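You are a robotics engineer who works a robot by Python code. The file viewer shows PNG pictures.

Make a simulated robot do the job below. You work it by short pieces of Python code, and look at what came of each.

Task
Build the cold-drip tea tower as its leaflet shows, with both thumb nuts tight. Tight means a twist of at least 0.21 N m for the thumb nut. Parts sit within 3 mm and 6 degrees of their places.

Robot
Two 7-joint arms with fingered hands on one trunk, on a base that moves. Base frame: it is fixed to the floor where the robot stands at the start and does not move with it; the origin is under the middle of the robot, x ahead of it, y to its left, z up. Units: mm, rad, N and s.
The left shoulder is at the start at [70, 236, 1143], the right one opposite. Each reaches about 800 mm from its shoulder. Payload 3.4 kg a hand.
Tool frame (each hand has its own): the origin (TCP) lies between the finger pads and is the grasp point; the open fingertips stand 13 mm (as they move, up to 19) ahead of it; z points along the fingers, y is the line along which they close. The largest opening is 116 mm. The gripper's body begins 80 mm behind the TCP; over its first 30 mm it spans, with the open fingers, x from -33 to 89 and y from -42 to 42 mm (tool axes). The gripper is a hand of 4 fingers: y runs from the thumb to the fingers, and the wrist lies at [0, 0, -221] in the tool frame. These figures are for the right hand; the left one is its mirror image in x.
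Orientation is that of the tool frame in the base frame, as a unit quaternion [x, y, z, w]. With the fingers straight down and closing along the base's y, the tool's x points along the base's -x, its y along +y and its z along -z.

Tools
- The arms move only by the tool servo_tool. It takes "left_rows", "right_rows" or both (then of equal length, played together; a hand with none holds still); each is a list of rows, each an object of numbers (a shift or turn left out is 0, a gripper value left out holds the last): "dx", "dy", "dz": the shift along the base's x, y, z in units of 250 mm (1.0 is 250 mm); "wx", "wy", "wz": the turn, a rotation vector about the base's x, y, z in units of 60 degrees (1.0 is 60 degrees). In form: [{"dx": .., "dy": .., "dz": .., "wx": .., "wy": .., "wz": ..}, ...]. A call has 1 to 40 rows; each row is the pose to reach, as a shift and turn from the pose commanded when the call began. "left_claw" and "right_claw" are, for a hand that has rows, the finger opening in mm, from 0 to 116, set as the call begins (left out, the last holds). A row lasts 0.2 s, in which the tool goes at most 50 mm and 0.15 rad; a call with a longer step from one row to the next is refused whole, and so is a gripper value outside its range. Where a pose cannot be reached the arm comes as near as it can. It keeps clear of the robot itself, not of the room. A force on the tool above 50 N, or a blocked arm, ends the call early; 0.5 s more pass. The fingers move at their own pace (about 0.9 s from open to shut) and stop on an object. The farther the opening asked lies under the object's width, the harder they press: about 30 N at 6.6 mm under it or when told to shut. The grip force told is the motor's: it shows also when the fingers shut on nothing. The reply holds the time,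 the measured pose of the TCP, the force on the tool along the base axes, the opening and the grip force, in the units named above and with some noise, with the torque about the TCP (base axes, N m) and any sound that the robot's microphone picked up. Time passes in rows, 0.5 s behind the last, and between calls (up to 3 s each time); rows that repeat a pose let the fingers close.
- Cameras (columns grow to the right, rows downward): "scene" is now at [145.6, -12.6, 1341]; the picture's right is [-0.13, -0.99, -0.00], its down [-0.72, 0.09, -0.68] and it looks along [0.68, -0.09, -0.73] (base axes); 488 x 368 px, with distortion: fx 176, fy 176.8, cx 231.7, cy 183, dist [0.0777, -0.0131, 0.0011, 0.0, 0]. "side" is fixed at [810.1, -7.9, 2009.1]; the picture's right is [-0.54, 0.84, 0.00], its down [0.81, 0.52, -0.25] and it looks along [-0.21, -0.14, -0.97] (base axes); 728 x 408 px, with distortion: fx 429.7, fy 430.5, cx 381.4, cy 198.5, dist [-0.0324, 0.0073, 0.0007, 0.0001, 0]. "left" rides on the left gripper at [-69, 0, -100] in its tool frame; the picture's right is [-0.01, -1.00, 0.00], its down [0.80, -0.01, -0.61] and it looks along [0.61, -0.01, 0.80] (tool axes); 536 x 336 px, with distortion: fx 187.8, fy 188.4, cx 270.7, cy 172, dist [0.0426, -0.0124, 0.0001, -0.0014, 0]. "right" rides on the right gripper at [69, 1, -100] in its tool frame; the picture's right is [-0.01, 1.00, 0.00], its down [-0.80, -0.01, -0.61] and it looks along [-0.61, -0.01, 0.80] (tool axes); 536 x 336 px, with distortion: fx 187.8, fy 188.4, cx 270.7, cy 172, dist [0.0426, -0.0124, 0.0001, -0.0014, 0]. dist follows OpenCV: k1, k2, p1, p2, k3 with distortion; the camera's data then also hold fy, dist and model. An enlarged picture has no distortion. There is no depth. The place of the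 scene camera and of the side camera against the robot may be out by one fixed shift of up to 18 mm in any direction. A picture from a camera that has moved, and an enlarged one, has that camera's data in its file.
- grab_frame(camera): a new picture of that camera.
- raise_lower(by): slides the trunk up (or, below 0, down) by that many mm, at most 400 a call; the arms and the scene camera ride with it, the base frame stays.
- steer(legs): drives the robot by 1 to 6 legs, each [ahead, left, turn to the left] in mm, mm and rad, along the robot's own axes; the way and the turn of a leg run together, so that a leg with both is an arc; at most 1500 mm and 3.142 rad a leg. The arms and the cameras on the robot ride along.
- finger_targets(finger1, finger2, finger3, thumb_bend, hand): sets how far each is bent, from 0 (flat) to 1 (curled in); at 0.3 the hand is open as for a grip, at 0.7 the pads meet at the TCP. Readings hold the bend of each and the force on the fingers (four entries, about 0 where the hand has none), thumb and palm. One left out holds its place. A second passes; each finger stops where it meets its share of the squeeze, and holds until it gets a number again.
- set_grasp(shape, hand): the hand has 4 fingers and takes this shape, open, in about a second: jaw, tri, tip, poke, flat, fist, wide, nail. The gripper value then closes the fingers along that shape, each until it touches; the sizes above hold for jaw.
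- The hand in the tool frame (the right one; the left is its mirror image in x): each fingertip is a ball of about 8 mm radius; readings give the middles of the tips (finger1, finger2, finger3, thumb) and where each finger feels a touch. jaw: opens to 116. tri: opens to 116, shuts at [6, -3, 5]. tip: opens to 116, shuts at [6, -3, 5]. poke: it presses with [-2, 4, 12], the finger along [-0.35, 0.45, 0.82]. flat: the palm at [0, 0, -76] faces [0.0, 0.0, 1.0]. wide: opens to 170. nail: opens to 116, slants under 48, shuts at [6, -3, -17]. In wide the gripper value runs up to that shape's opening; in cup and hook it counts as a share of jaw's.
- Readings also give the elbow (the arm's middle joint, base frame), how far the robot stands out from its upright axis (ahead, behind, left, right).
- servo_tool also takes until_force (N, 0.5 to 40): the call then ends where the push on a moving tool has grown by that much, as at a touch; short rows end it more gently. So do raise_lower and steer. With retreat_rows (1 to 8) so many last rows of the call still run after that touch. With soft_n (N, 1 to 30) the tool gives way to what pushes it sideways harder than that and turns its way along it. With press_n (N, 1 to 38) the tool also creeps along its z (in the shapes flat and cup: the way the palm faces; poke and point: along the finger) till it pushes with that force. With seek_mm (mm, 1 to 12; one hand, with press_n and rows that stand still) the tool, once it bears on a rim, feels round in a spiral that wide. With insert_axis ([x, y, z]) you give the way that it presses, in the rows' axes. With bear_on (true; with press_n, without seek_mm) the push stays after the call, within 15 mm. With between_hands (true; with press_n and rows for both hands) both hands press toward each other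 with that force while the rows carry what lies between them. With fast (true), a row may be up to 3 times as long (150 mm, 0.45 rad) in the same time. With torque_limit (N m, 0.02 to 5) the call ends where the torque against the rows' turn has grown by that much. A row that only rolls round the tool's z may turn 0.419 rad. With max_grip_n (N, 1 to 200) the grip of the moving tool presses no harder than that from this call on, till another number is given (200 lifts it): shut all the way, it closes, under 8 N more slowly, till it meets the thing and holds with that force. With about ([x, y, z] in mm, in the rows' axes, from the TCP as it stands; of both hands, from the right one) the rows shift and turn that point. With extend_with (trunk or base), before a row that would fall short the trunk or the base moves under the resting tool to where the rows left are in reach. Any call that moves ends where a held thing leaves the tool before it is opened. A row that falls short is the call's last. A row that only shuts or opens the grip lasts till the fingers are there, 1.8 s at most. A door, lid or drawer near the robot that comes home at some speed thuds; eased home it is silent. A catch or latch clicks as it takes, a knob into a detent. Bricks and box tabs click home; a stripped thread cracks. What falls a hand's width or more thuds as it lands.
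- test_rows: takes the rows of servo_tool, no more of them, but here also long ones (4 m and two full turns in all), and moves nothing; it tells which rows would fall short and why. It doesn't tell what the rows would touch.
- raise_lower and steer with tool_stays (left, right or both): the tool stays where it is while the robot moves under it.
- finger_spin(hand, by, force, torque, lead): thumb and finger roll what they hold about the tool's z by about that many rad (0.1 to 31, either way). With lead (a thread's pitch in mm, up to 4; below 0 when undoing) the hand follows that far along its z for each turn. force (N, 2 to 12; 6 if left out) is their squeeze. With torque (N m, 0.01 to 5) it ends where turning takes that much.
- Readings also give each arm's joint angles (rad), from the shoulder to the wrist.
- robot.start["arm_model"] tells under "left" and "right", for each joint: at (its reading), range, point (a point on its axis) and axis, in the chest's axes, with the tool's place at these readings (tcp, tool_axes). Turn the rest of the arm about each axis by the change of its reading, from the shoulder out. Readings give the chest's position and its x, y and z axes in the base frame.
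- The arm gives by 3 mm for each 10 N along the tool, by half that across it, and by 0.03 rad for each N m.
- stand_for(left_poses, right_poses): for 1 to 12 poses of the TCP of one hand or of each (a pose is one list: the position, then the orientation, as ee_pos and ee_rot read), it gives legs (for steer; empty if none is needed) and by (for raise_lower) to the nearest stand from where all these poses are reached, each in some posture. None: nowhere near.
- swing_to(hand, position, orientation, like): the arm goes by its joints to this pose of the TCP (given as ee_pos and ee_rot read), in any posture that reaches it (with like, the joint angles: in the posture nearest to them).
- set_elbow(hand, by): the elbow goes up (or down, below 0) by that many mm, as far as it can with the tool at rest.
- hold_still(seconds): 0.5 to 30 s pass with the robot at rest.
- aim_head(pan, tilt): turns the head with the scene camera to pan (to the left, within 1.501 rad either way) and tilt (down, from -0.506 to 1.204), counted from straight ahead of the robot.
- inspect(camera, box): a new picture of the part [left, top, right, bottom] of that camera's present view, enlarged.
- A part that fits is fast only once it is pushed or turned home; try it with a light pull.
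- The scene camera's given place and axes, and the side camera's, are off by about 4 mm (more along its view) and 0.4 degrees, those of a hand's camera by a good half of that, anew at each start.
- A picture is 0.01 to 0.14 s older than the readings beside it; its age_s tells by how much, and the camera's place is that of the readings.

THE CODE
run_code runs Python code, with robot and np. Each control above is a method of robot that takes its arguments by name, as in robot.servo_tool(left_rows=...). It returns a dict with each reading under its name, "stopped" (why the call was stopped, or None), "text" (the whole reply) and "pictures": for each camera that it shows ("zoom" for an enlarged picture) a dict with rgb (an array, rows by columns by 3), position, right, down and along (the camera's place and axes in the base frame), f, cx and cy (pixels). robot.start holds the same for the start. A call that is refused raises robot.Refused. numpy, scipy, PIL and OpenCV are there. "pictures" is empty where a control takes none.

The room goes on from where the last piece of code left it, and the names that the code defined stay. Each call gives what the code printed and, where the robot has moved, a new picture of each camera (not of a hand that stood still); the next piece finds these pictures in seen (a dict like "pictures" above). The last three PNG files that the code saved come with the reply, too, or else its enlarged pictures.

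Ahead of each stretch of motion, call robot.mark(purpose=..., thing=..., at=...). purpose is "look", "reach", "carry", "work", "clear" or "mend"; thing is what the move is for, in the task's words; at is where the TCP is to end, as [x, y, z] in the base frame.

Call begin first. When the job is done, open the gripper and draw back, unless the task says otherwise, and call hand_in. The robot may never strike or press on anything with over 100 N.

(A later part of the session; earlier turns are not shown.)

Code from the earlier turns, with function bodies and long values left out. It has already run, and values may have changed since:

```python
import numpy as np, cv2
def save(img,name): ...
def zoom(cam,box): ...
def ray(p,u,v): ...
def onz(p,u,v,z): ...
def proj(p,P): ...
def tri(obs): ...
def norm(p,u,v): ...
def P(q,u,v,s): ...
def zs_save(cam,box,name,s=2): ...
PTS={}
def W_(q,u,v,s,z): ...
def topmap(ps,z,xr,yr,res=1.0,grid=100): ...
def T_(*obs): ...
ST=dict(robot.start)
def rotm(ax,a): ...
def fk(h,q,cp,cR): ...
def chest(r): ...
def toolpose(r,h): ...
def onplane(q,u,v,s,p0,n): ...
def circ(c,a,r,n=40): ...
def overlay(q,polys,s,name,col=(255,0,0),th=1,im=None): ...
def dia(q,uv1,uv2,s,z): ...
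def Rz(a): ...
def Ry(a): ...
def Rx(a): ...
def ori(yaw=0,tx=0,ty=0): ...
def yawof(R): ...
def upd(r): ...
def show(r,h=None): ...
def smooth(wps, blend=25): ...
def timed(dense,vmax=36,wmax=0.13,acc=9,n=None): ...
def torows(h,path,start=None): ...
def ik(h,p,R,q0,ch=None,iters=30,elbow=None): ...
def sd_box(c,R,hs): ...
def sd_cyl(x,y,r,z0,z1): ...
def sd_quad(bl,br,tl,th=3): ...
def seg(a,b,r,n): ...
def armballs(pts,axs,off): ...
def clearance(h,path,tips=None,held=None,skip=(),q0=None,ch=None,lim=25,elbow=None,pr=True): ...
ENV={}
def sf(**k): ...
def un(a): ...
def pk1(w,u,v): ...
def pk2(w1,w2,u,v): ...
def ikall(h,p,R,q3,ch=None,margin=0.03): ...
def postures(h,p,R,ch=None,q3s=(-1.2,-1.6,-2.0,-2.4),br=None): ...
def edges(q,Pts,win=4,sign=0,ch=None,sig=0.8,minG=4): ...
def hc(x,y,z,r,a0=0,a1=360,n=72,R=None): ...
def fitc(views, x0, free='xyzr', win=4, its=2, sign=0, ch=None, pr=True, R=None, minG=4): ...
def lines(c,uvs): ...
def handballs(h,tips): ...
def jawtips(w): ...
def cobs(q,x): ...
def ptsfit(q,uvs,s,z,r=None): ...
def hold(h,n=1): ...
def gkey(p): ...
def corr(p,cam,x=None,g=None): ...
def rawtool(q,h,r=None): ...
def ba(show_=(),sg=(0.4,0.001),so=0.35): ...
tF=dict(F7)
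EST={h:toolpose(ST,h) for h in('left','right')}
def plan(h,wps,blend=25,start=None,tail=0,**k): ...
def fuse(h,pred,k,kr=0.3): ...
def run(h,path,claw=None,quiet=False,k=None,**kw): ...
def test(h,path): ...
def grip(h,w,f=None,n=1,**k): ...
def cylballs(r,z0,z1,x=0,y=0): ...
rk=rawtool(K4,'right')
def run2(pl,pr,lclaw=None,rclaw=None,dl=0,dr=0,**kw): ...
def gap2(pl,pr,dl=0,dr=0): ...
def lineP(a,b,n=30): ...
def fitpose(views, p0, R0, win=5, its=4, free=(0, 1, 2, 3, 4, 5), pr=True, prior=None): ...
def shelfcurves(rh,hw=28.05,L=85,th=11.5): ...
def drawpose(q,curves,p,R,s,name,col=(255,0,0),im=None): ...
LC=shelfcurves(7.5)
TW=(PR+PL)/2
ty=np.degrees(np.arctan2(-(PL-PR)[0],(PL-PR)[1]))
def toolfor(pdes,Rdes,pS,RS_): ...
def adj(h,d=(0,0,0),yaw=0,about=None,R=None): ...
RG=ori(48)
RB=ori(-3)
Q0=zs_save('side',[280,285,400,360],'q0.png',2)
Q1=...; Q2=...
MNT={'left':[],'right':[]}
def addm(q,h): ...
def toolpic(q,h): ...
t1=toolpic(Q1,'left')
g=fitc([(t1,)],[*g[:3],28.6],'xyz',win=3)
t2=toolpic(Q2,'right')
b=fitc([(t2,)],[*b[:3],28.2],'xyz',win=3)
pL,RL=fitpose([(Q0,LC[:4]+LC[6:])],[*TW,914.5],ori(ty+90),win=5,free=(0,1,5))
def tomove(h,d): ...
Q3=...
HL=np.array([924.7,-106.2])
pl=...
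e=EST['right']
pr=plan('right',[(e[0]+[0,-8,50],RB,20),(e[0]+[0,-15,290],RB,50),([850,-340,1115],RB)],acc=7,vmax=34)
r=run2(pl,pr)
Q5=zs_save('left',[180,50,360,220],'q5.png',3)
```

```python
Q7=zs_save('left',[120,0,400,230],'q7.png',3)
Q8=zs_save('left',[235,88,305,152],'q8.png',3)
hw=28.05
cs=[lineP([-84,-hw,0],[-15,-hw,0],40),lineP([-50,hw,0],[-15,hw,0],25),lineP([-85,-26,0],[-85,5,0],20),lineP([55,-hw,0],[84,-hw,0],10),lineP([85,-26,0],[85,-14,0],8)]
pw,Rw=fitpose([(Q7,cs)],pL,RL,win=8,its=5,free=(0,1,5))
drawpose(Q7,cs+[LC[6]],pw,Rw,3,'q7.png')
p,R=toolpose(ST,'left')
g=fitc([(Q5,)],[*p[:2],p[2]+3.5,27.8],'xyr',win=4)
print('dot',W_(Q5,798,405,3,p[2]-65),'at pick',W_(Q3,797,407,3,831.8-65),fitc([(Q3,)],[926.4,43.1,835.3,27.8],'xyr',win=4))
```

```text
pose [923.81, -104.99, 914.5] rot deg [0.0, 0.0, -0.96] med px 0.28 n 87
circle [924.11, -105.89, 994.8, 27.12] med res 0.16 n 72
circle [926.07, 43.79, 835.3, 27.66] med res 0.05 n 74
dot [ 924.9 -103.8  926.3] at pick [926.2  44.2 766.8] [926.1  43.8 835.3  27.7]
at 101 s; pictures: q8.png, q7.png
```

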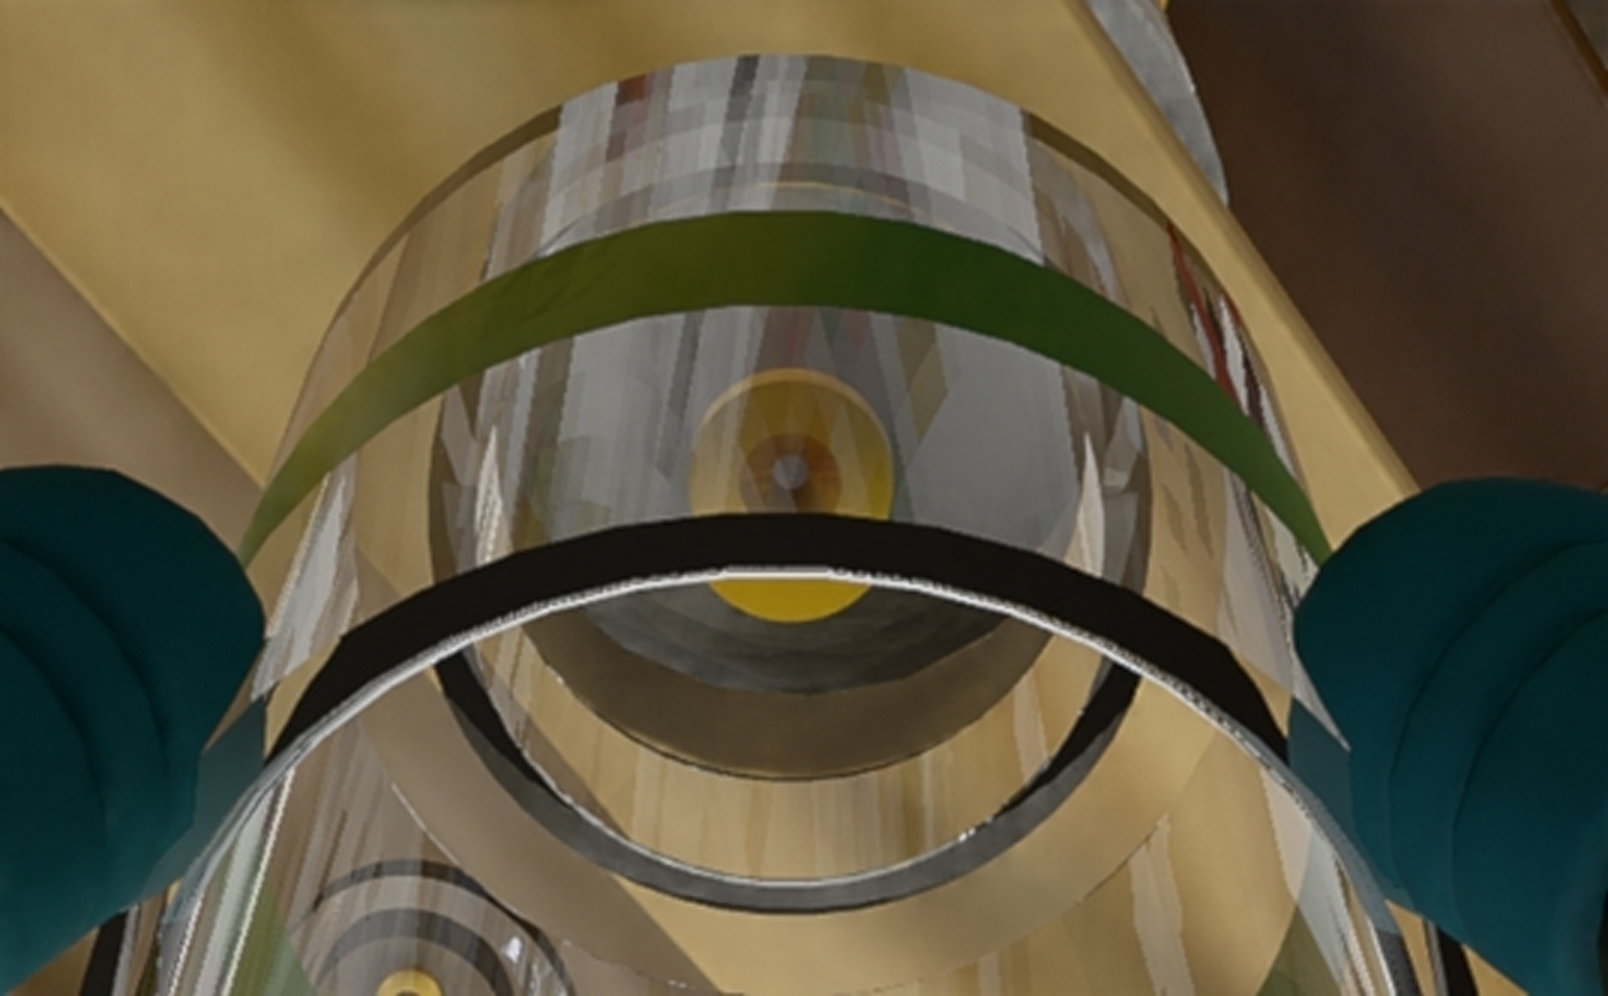

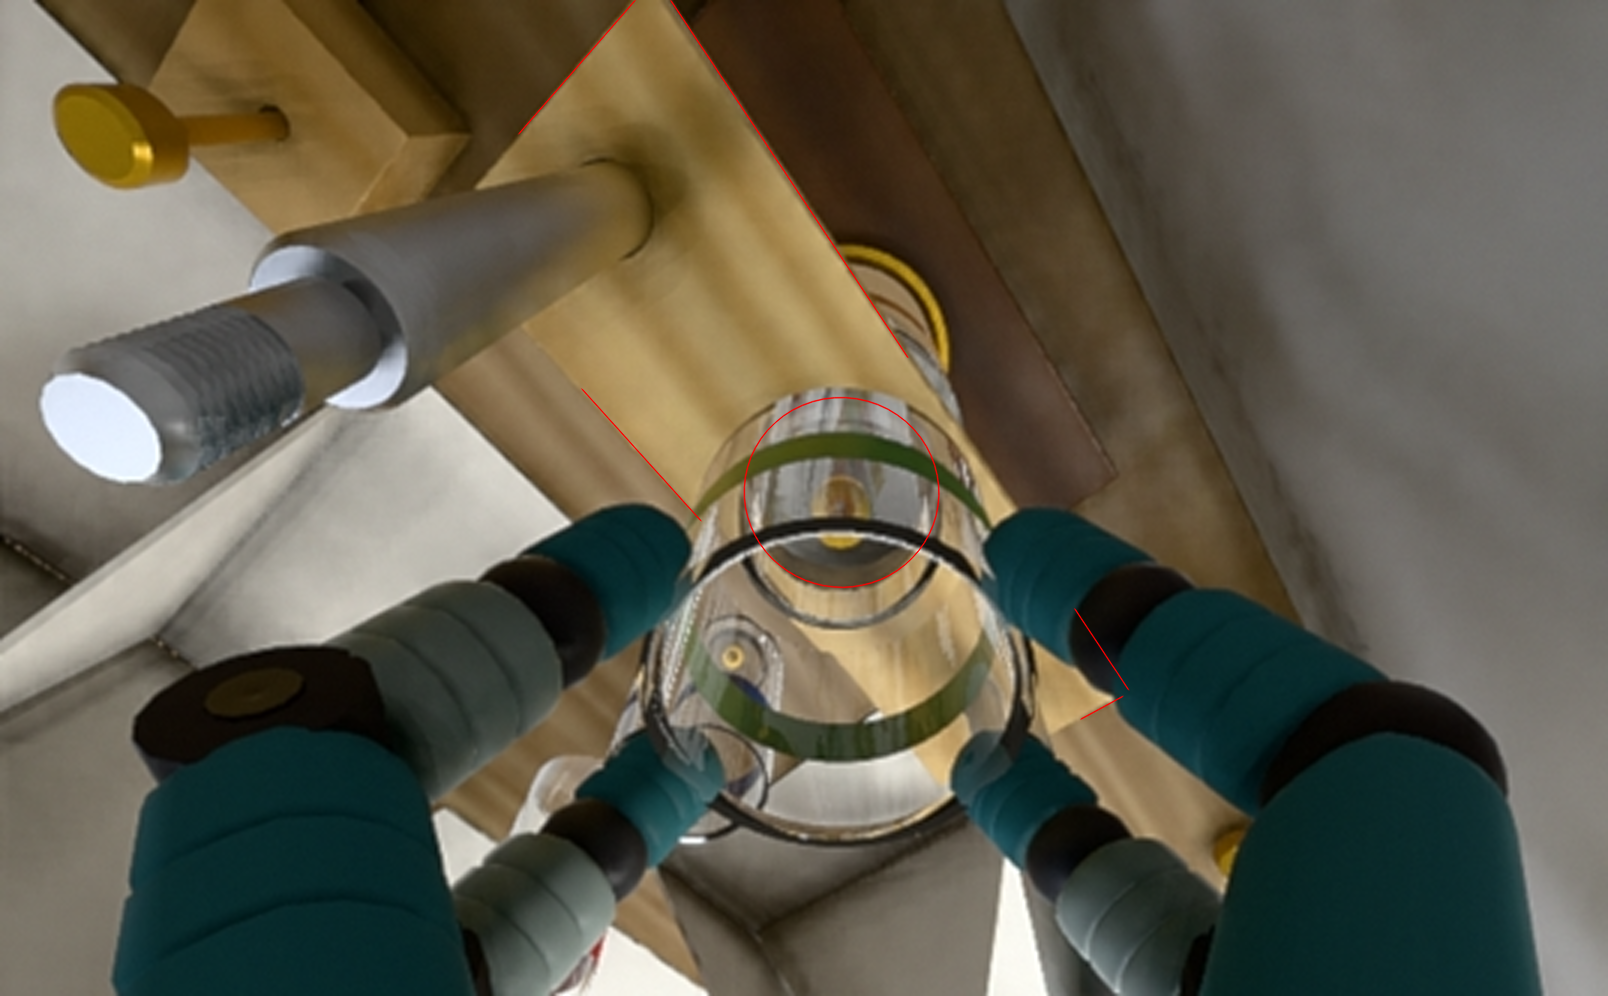

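```python
h_=ptsfit(Q8,[(800,183),(720,190),(890,193),(790,776),(680,757),(900,757),(560,675),(1020,675)],3,914.5)
for zz in (64,65,66): print('dot',ptsfit(Q8,[(690,485),(790,372),(893,485),(790,621)],3,p[2]-zz))
for zz in (54,55,56): print('foot top',ptsfit(Q8,[(430,520),(1152,520),(790,911),(520,800),(1050,805)],3,p[2]-zz))
```

```text
ptsfit [921.65, -107.35, 19.21] 0.25
ptsfit [925.03, -103.87, 6.72] 0.9
dot [ 925.  -103.9  927.3    6.7]
ptsfit [924.75, -104.17, 6.76] 0.91
dot [ 924.8 -104.2  926.3    6.8]
ptsfit [924.48, -104.47, 6.8] 0.91
dot [ 924.5 -104.5  925.3    6.8]
ptsfit [924.23, -104.72, 20.16] 0.15
foot top [ 924.2 -104.7  937.3   20.2]
ptsfit [923.93, -105.04, 20.29] 0.15
foot top [ 923.9 -105.   936.3   20.3]
ptsfit [923.64, -105.36, 20.42] 0.15
foot top [ 923.6 -105.4  935.3   20.4]
at 101 s; pictures: none, as the robot has not moved
```

```python
p1,R1_=adj('left',(-0.4,-0.3,0))
pl=plan('left',[(np.r_[p1[:2],964],R1_)],vmax=2.8,acc=3)
print(len(pl))
r=run('left',pl,until_force=3)
Q9=zs_save('scene',[180,180,260,255],'q9.png',3)
Q10=zs_save('right',[370,85,490,185],'q10.png',3)
```

```text
10
t 103.5 stopped: stopped in row 10 (left hand): the force on the tool changed by as much as was asked; the commanded pose now lies on the row's line, as far along as the tool got
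left [ 925.2 -106.5  969.4] yaw 48.1 zaxis [-0.002, -0.001, -1.0] F [1.1, 0.0, -0.8] T [-0.01, 0.01, -0.02] w 38.4 gf 12.0 jaw
   tips [[-19.3, 27.9, 4.6], [18.9, 26.8, 5.0], [20.1, -25.5, 4.9], [-19.6, -26.4, 3.9]] ff [12.0, 12.1, 12.5, 0.1, 12.1, 0.1] bend [0.57, 0.57, 0.57, 0.57]
   q [1.332, 0.168, -1.56, 1.203, -1.782, 1.457, 0.321] elbow [749.1, 141.5, 1232.9]
  > left joints allow a turn about the tool's z of: [3.316, -2.793]
  > stopped in row 10 (left hand): the force on the tool changed by as much as was asked; the commanded pose now lies on the row's line, as far along as the tool got
  chest [414.1, -111.3, 1296.4] base [410.3, -107.7, -0.003]
  est [ 925.2 -106.5  969.4]
at 103 s; pictures: scene, left, side, q9.png, q10.png
```

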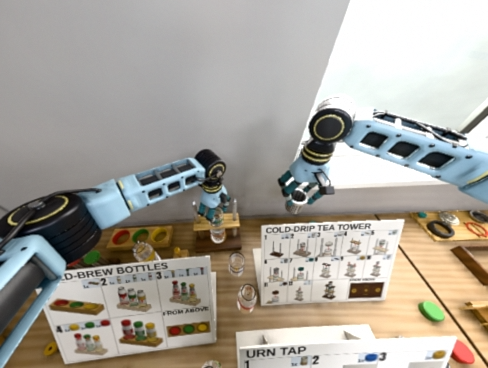

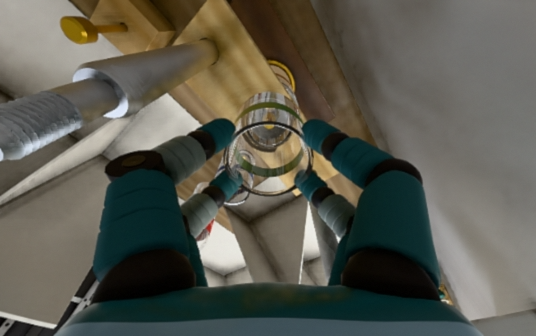

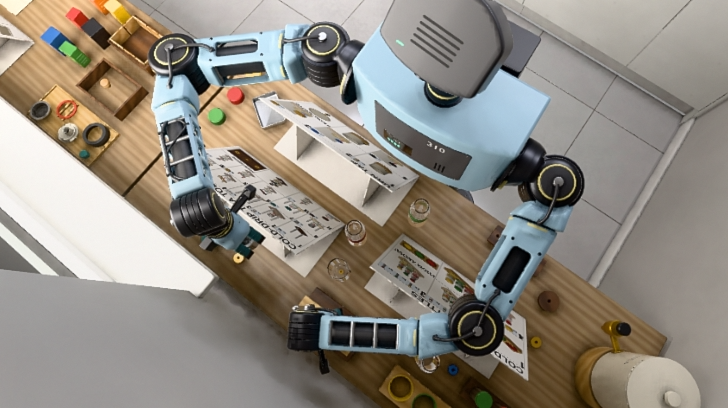

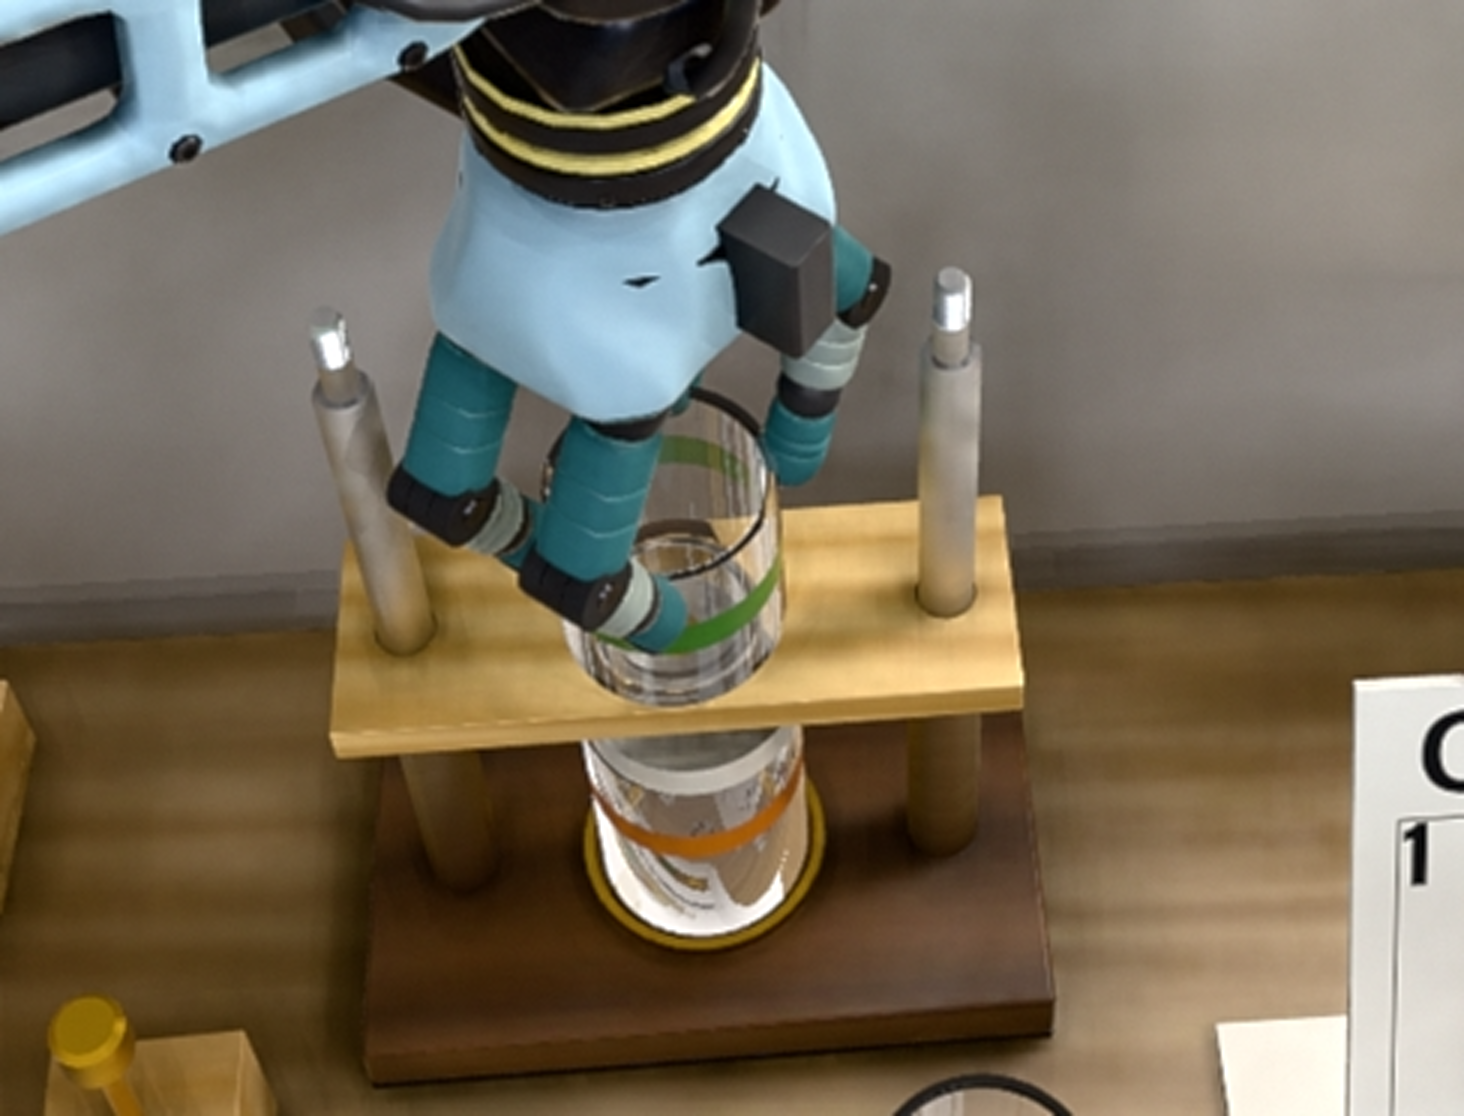

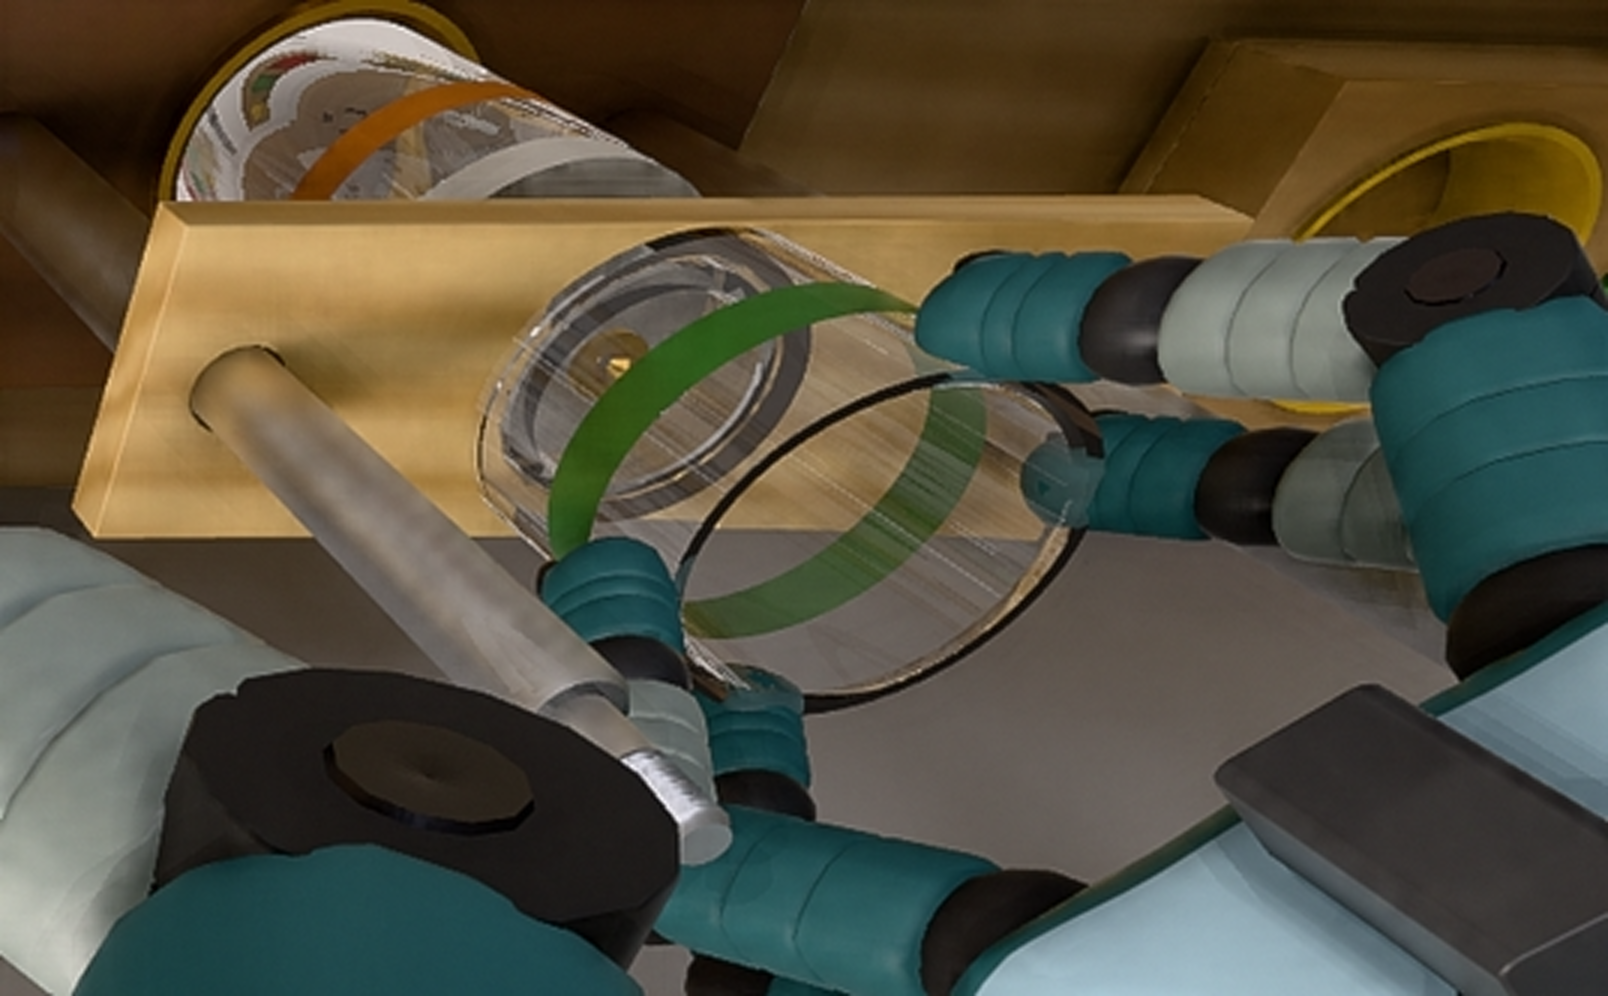

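```python
robot.mark(purpose='clear',thing='green-band glass',at=[770,229,1085])
e=EST['left']
r=run('left',[(e[0]+[0,0,-0.6],e[1])]*2,claw=54,quiet=True);print(r['left_grip_width'],r['left_finger forces'])
ENV['green']=sd_cyl(*TW,28,914,973)
dc=(PTS['dark holeR']+PTS['dark holeL'])/2;dv=PTS['dark holeL']-PTS['dark holeR'];da=np.degrees(np.arctan2(-dv[0],dv[1]));RD=ori(da+90)
robot.mark(purpose='carry',thing='steel basket',at=[*TW,982])
pl=plan('left',[([*e[0][:2],1085],RG,30),([dc[0]+290,dc[1],1085],RD)],acc=7)
pr=plan('right',[([*TW,1118],RB,25),([*TW,1034],RB)],acc=7,vmax=32,tail=1)
clearance('left',pl);clearance('right',pr,held=cylballs(25,0,52));gap2(pl,pr,dr=5)
r=run2(pl,pr,dr=5)
S1=zs_save('right',[190,60,350,215],'s1.png',3);addm(S1,'right')
S2=zs_save('scene',[180,170,260,245],'s2.png',3)
```

```text
54.5 [0.0, 0.0, 0.0, 0.0, 0.1, 0.0]
rows 18 ik err 0.0 q end [1.39, 1.58, -1.36, 2.26, -1.55, 1.6, 0.57] elbow [ 509.1  398.7 1298.3]
   [(3.1, 'fingers', 'green', 0), (15.6, 'fingers', 'postL', 0), (17.9, 'fingers', 'postR', 0), (22.2, 'palm', 'postL', 0), (24.1, 'palm', 'postR', 0)]
rows 15 ik err 0.0 q end [1.47, 0.14, -1.56, 1.21, 1.48, -1.53, -0.45] elbow [ 752.8 -359.  1269.9]
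   [(9.0, 'held', 'green', 13), (21.1, 'fingers', 'postR', 13), (21.6, 'fingers', 'postL', 14), (24.0, 'held', 'postR', 6)]
gap between arms 129 at row 3
t 110.5 stopped: None
left [ 761.5  228.6 1084.5] yaw 83.4 zaxis [0.002, 0.004, -1.0] F [-0.3, -0.3, 0.2] T [0.01, 0.03, -0.04] w 54.5 gf 0.0 jaw
   tips [[-19.4, 36.5, 5.1], [18.2, 35.1, 5.4], [19.3, -35.5, 5.3], [-18.6, -34.9, 5.3]] ff [0.1, 0.0, 0.0, 0.1, 0.0, 0.0] bend [0.51, 0.51, 0.51, 0.51]
   q [1.367, 1.587, -1.323, 2.281, -1.546, 1.6, 0.588] elbow [509.2, 399.4, 1296.6]
right [ 924.8 -108.8 1035.1] yaw -2.9 zaxis [-0.0, -0.004, -1.0] F [0.7, -0.1, 0.0] T [0.01, 0.01, -0.01] w 38.1 gf 12.1 jaw
   tips [[19.5, 27.1, 3.6], [-19.0, 27.4, 3.7], [-19.1, -27.7, 5.1], [18.7, -25.1, 5.0]] ff [11.9, 13.6, 13.0, 0.0, 14.0, 0.1] bend [0.57, 0.57, 0.57, 0.57]
   q [1.484, 0.155, -1.566, 1.232, 1.491, -1.536, -0.45] elbow [751.1, -361.1, 1269.4]
  > left joints allow a turn about the tool's z of: [3.491, -2.269]
  > right joints allow a turn about the tool's z of: [3.491, -2.443]
  chest [411.7, -108.5, 1294.0] base [410.3, -107.7, -0.003]
  est [ 761.9  228.8 1084.8] [ 924.8 -108.2 1034.5]
at 111 s; pictures: scene, right, left, side, s1.png, s2.png
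```

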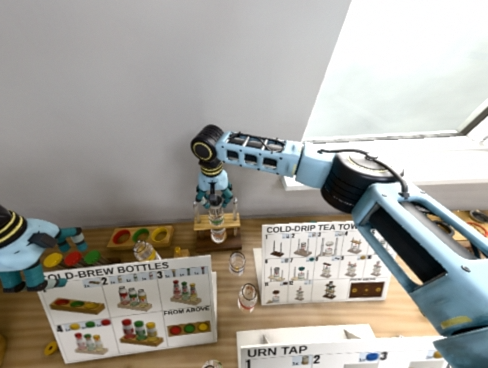

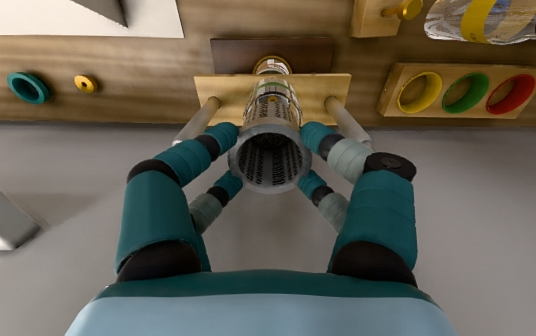

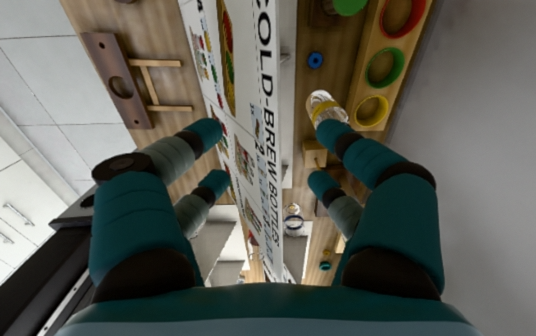

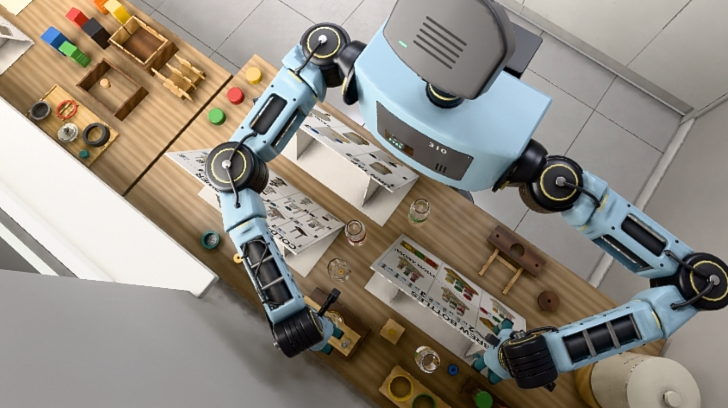

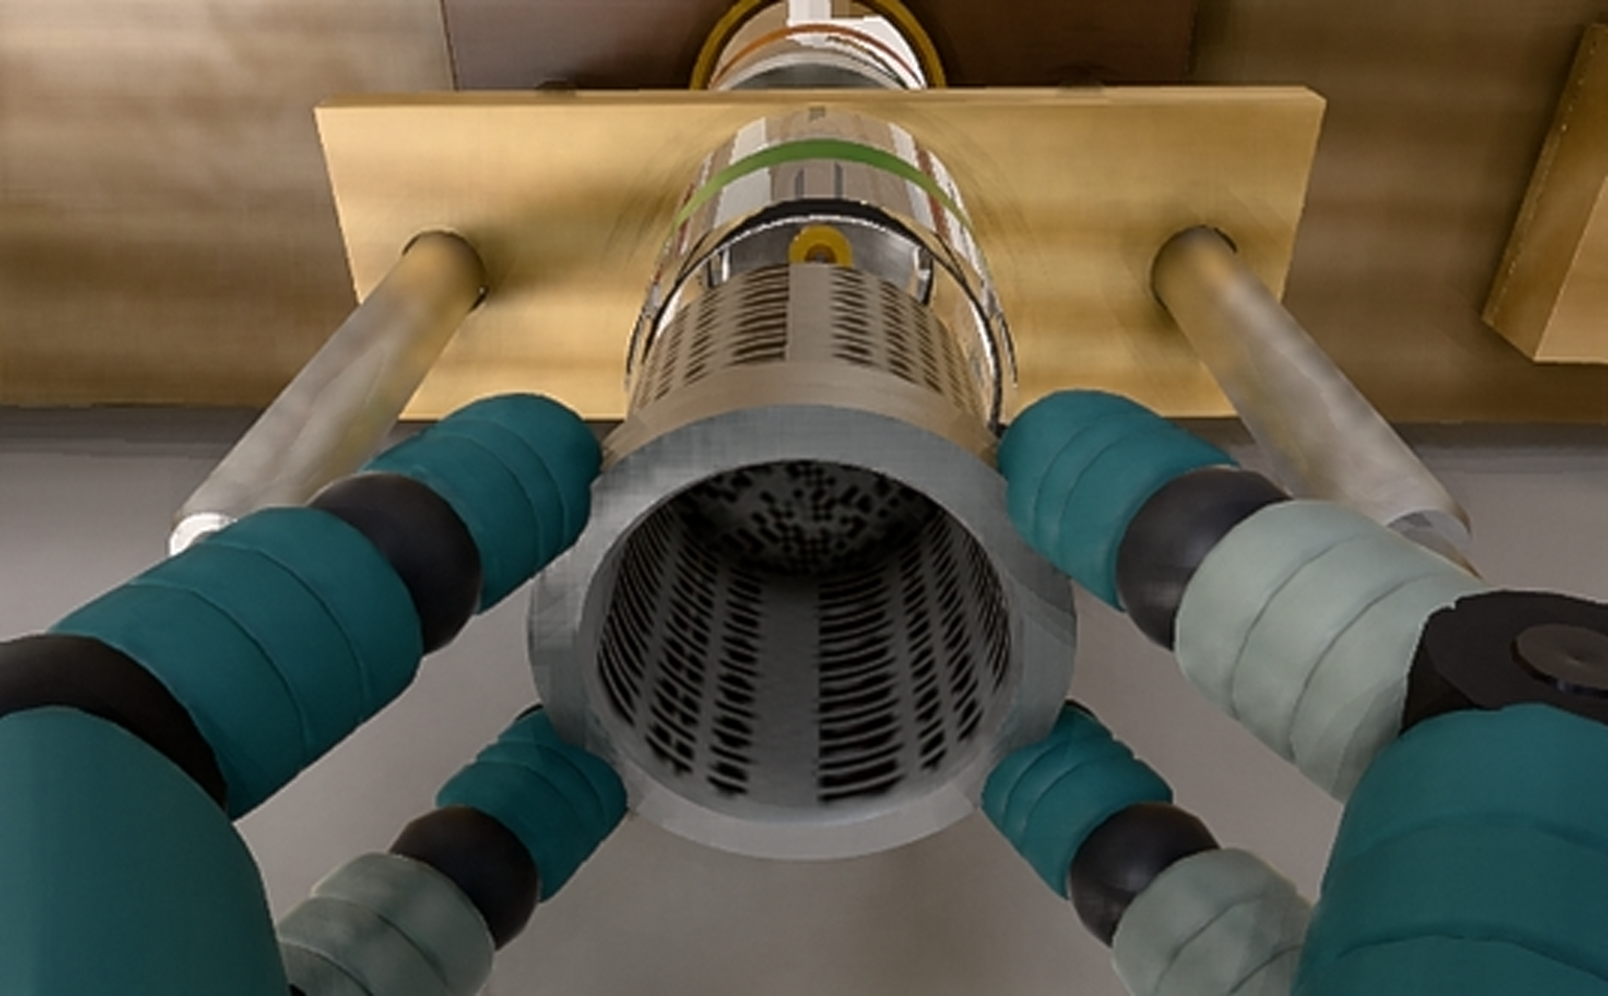

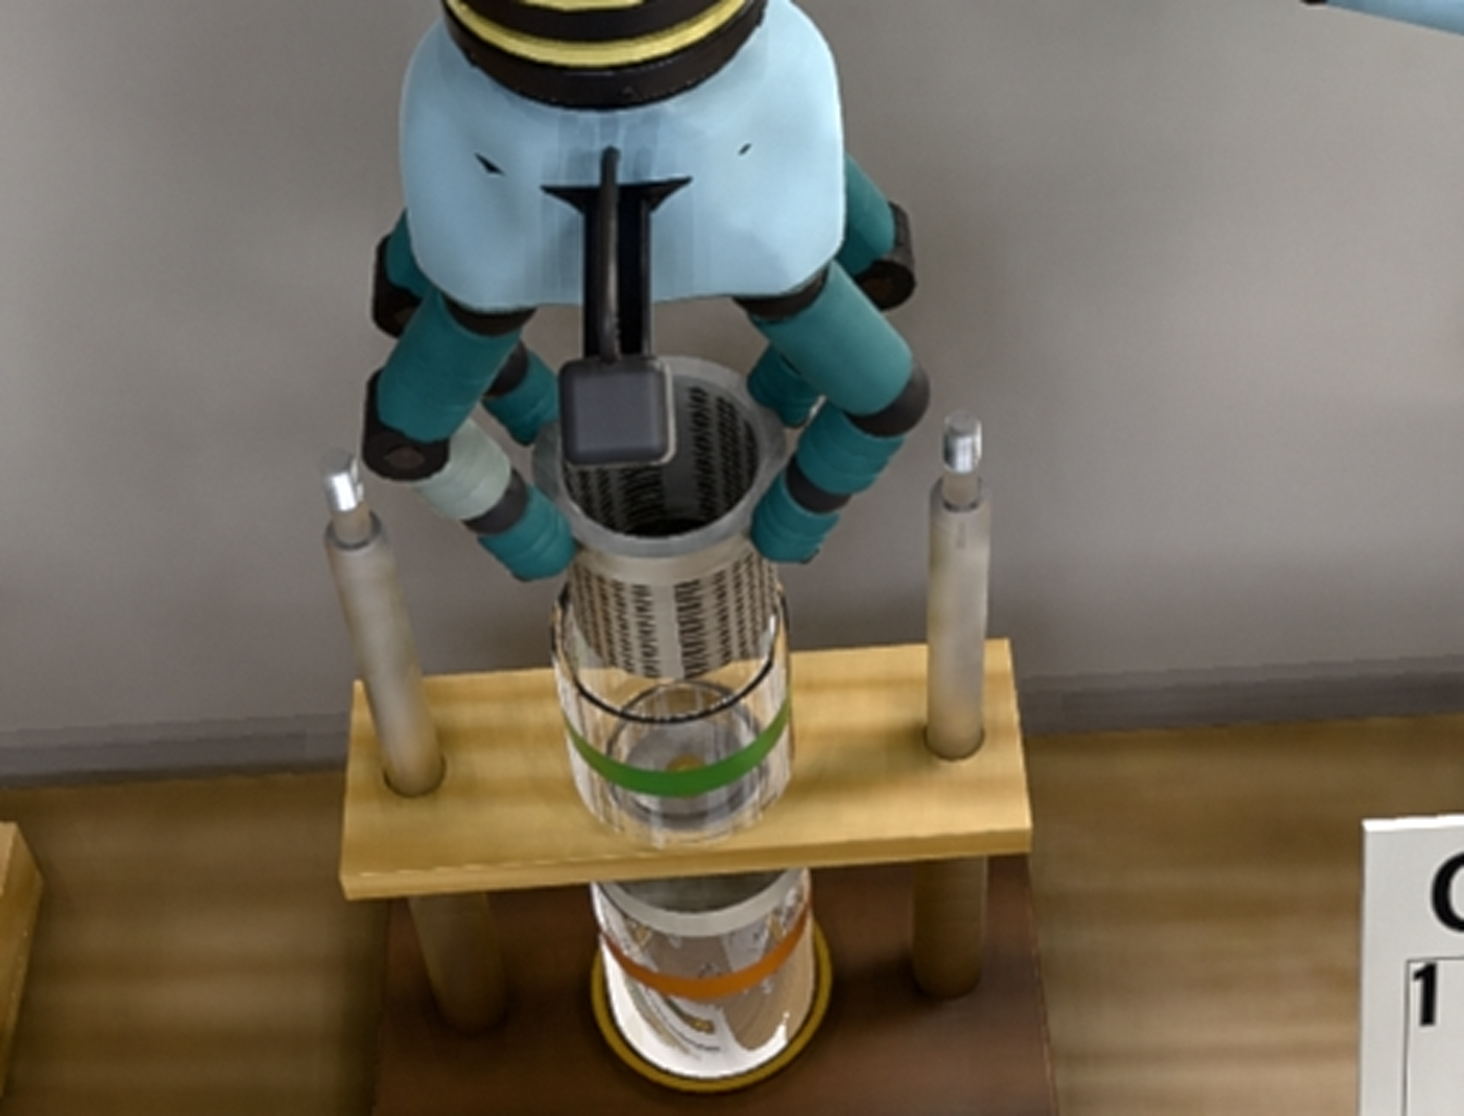

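```python
import os
print(os.listdir('.')[:80])
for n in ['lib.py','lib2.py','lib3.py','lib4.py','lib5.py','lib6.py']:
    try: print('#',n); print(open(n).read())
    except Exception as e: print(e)
S1=zs_save('right',[190,50,350,215],'a.png',3)
S2=zs_save('scene',[180,170,260,245],'b.png',3)
```

```text
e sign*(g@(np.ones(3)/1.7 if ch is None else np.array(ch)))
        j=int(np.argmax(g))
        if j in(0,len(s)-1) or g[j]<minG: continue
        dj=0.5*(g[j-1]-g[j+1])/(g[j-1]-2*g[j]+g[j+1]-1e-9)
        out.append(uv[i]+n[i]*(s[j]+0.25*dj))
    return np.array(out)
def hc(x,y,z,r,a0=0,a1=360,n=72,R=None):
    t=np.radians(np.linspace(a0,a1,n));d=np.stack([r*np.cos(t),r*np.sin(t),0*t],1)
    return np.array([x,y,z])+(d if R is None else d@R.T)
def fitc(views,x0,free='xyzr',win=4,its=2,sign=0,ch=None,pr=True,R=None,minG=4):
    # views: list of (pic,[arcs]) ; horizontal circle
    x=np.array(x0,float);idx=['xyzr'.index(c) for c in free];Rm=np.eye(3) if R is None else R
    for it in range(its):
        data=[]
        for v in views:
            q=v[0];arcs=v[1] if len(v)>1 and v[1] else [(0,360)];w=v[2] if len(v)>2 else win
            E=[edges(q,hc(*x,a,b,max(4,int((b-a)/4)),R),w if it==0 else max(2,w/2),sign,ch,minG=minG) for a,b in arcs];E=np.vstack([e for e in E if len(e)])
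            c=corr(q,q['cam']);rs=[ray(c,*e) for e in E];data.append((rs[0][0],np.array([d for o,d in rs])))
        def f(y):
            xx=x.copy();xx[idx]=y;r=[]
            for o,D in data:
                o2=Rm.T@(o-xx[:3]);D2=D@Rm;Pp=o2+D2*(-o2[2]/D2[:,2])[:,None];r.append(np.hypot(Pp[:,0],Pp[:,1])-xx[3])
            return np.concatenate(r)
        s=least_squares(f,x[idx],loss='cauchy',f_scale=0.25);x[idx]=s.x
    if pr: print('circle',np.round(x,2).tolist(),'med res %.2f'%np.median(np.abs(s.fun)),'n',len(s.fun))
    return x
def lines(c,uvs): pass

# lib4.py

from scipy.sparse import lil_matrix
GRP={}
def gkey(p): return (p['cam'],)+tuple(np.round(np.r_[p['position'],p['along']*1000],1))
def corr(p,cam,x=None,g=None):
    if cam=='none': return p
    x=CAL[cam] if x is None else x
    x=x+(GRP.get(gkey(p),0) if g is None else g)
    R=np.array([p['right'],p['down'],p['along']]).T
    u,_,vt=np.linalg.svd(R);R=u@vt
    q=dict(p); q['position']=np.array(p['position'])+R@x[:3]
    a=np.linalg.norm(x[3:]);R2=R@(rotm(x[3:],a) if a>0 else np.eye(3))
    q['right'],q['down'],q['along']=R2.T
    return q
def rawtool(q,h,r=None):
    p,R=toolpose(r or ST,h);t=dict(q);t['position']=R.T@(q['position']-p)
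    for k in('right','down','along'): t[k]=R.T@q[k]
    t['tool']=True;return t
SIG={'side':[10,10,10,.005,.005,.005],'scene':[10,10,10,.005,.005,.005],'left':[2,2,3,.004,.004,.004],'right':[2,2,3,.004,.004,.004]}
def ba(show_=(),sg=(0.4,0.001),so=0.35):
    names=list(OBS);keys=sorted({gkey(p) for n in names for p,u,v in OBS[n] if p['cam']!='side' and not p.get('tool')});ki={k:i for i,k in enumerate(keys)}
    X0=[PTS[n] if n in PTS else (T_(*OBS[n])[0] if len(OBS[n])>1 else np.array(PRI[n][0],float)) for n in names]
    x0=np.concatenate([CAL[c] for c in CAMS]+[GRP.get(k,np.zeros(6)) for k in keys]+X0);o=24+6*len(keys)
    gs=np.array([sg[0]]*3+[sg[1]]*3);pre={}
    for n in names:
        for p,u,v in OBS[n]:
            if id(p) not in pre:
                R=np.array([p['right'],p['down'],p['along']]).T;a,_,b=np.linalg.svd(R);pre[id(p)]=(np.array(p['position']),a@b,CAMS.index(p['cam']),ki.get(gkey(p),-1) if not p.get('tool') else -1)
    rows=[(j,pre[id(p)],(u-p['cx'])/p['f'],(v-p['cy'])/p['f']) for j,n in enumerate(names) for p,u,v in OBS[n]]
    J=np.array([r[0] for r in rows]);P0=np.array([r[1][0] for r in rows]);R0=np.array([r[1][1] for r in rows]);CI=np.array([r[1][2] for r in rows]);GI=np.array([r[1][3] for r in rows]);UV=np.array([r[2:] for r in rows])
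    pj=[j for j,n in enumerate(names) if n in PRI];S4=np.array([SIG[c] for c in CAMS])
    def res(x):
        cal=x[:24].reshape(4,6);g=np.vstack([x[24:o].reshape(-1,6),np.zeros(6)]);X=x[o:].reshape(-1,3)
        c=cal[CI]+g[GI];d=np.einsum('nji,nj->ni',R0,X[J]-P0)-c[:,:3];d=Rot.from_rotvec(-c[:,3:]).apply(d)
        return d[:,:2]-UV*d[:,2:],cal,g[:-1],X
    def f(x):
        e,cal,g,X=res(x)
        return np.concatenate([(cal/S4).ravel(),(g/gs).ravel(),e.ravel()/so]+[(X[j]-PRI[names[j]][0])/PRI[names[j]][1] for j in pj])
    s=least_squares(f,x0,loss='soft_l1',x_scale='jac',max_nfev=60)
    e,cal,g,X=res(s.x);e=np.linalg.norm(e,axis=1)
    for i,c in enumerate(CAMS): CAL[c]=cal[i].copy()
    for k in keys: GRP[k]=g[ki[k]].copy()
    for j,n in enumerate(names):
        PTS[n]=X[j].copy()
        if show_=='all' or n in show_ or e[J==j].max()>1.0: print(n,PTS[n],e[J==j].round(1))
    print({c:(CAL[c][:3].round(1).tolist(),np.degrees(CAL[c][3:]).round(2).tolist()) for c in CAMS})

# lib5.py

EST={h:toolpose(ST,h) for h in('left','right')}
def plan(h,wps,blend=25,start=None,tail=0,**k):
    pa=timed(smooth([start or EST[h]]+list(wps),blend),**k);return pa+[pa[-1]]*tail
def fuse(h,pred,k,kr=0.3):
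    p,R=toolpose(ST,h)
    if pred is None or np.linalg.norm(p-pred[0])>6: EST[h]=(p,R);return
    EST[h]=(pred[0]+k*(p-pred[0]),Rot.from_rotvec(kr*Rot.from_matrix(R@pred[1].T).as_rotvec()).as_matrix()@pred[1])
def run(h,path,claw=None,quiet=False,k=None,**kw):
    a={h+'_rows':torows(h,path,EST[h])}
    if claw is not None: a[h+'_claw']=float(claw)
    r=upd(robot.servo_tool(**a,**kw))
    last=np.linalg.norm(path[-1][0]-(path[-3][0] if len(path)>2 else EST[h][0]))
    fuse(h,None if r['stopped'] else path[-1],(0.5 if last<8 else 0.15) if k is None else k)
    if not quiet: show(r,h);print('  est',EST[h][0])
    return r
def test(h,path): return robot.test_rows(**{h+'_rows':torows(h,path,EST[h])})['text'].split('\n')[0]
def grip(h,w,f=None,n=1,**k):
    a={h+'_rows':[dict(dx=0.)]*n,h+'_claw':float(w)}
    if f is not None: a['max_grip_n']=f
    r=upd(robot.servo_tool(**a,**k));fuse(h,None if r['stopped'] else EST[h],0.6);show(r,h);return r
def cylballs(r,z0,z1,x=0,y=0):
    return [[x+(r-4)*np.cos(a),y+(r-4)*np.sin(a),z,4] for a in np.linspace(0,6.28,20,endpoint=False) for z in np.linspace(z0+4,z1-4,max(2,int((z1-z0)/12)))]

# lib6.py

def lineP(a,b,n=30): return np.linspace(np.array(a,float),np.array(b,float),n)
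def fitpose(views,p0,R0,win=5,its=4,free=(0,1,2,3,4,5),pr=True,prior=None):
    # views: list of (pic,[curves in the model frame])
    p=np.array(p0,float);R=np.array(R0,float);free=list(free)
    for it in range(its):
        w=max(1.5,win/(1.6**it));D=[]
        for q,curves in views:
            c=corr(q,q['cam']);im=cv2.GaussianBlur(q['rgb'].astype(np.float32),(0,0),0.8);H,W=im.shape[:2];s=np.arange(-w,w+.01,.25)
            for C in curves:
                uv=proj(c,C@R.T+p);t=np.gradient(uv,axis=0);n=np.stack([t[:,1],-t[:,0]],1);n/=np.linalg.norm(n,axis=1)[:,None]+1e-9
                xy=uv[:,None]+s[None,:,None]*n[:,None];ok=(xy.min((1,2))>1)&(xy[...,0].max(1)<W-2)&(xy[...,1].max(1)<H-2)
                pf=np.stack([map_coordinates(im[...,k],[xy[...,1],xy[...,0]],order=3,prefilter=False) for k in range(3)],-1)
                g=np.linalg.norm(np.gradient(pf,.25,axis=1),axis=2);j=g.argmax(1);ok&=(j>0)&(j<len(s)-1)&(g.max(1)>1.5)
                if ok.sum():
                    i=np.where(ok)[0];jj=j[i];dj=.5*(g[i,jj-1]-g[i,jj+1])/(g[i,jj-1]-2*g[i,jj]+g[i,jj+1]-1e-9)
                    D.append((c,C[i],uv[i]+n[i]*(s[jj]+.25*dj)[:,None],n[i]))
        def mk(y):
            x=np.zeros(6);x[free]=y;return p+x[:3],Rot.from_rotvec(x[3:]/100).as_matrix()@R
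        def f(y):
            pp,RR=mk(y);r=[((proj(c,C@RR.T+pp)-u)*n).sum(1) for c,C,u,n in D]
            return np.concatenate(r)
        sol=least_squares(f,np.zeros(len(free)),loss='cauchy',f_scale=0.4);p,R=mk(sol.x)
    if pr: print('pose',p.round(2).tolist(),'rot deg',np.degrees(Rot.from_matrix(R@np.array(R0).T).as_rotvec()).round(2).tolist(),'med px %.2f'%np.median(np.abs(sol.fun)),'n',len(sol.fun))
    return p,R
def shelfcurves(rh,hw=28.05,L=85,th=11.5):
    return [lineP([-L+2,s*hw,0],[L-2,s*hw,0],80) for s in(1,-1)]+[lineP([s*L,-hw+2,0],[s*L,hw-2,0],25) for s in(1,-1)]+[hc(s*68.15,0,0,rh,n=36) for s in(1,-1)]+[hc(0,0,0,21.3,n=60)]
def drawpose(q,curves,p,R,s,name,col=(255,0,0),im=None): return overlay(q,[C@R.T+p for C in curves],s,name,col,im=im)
at 111 s; pictures: a.png, b.png
```

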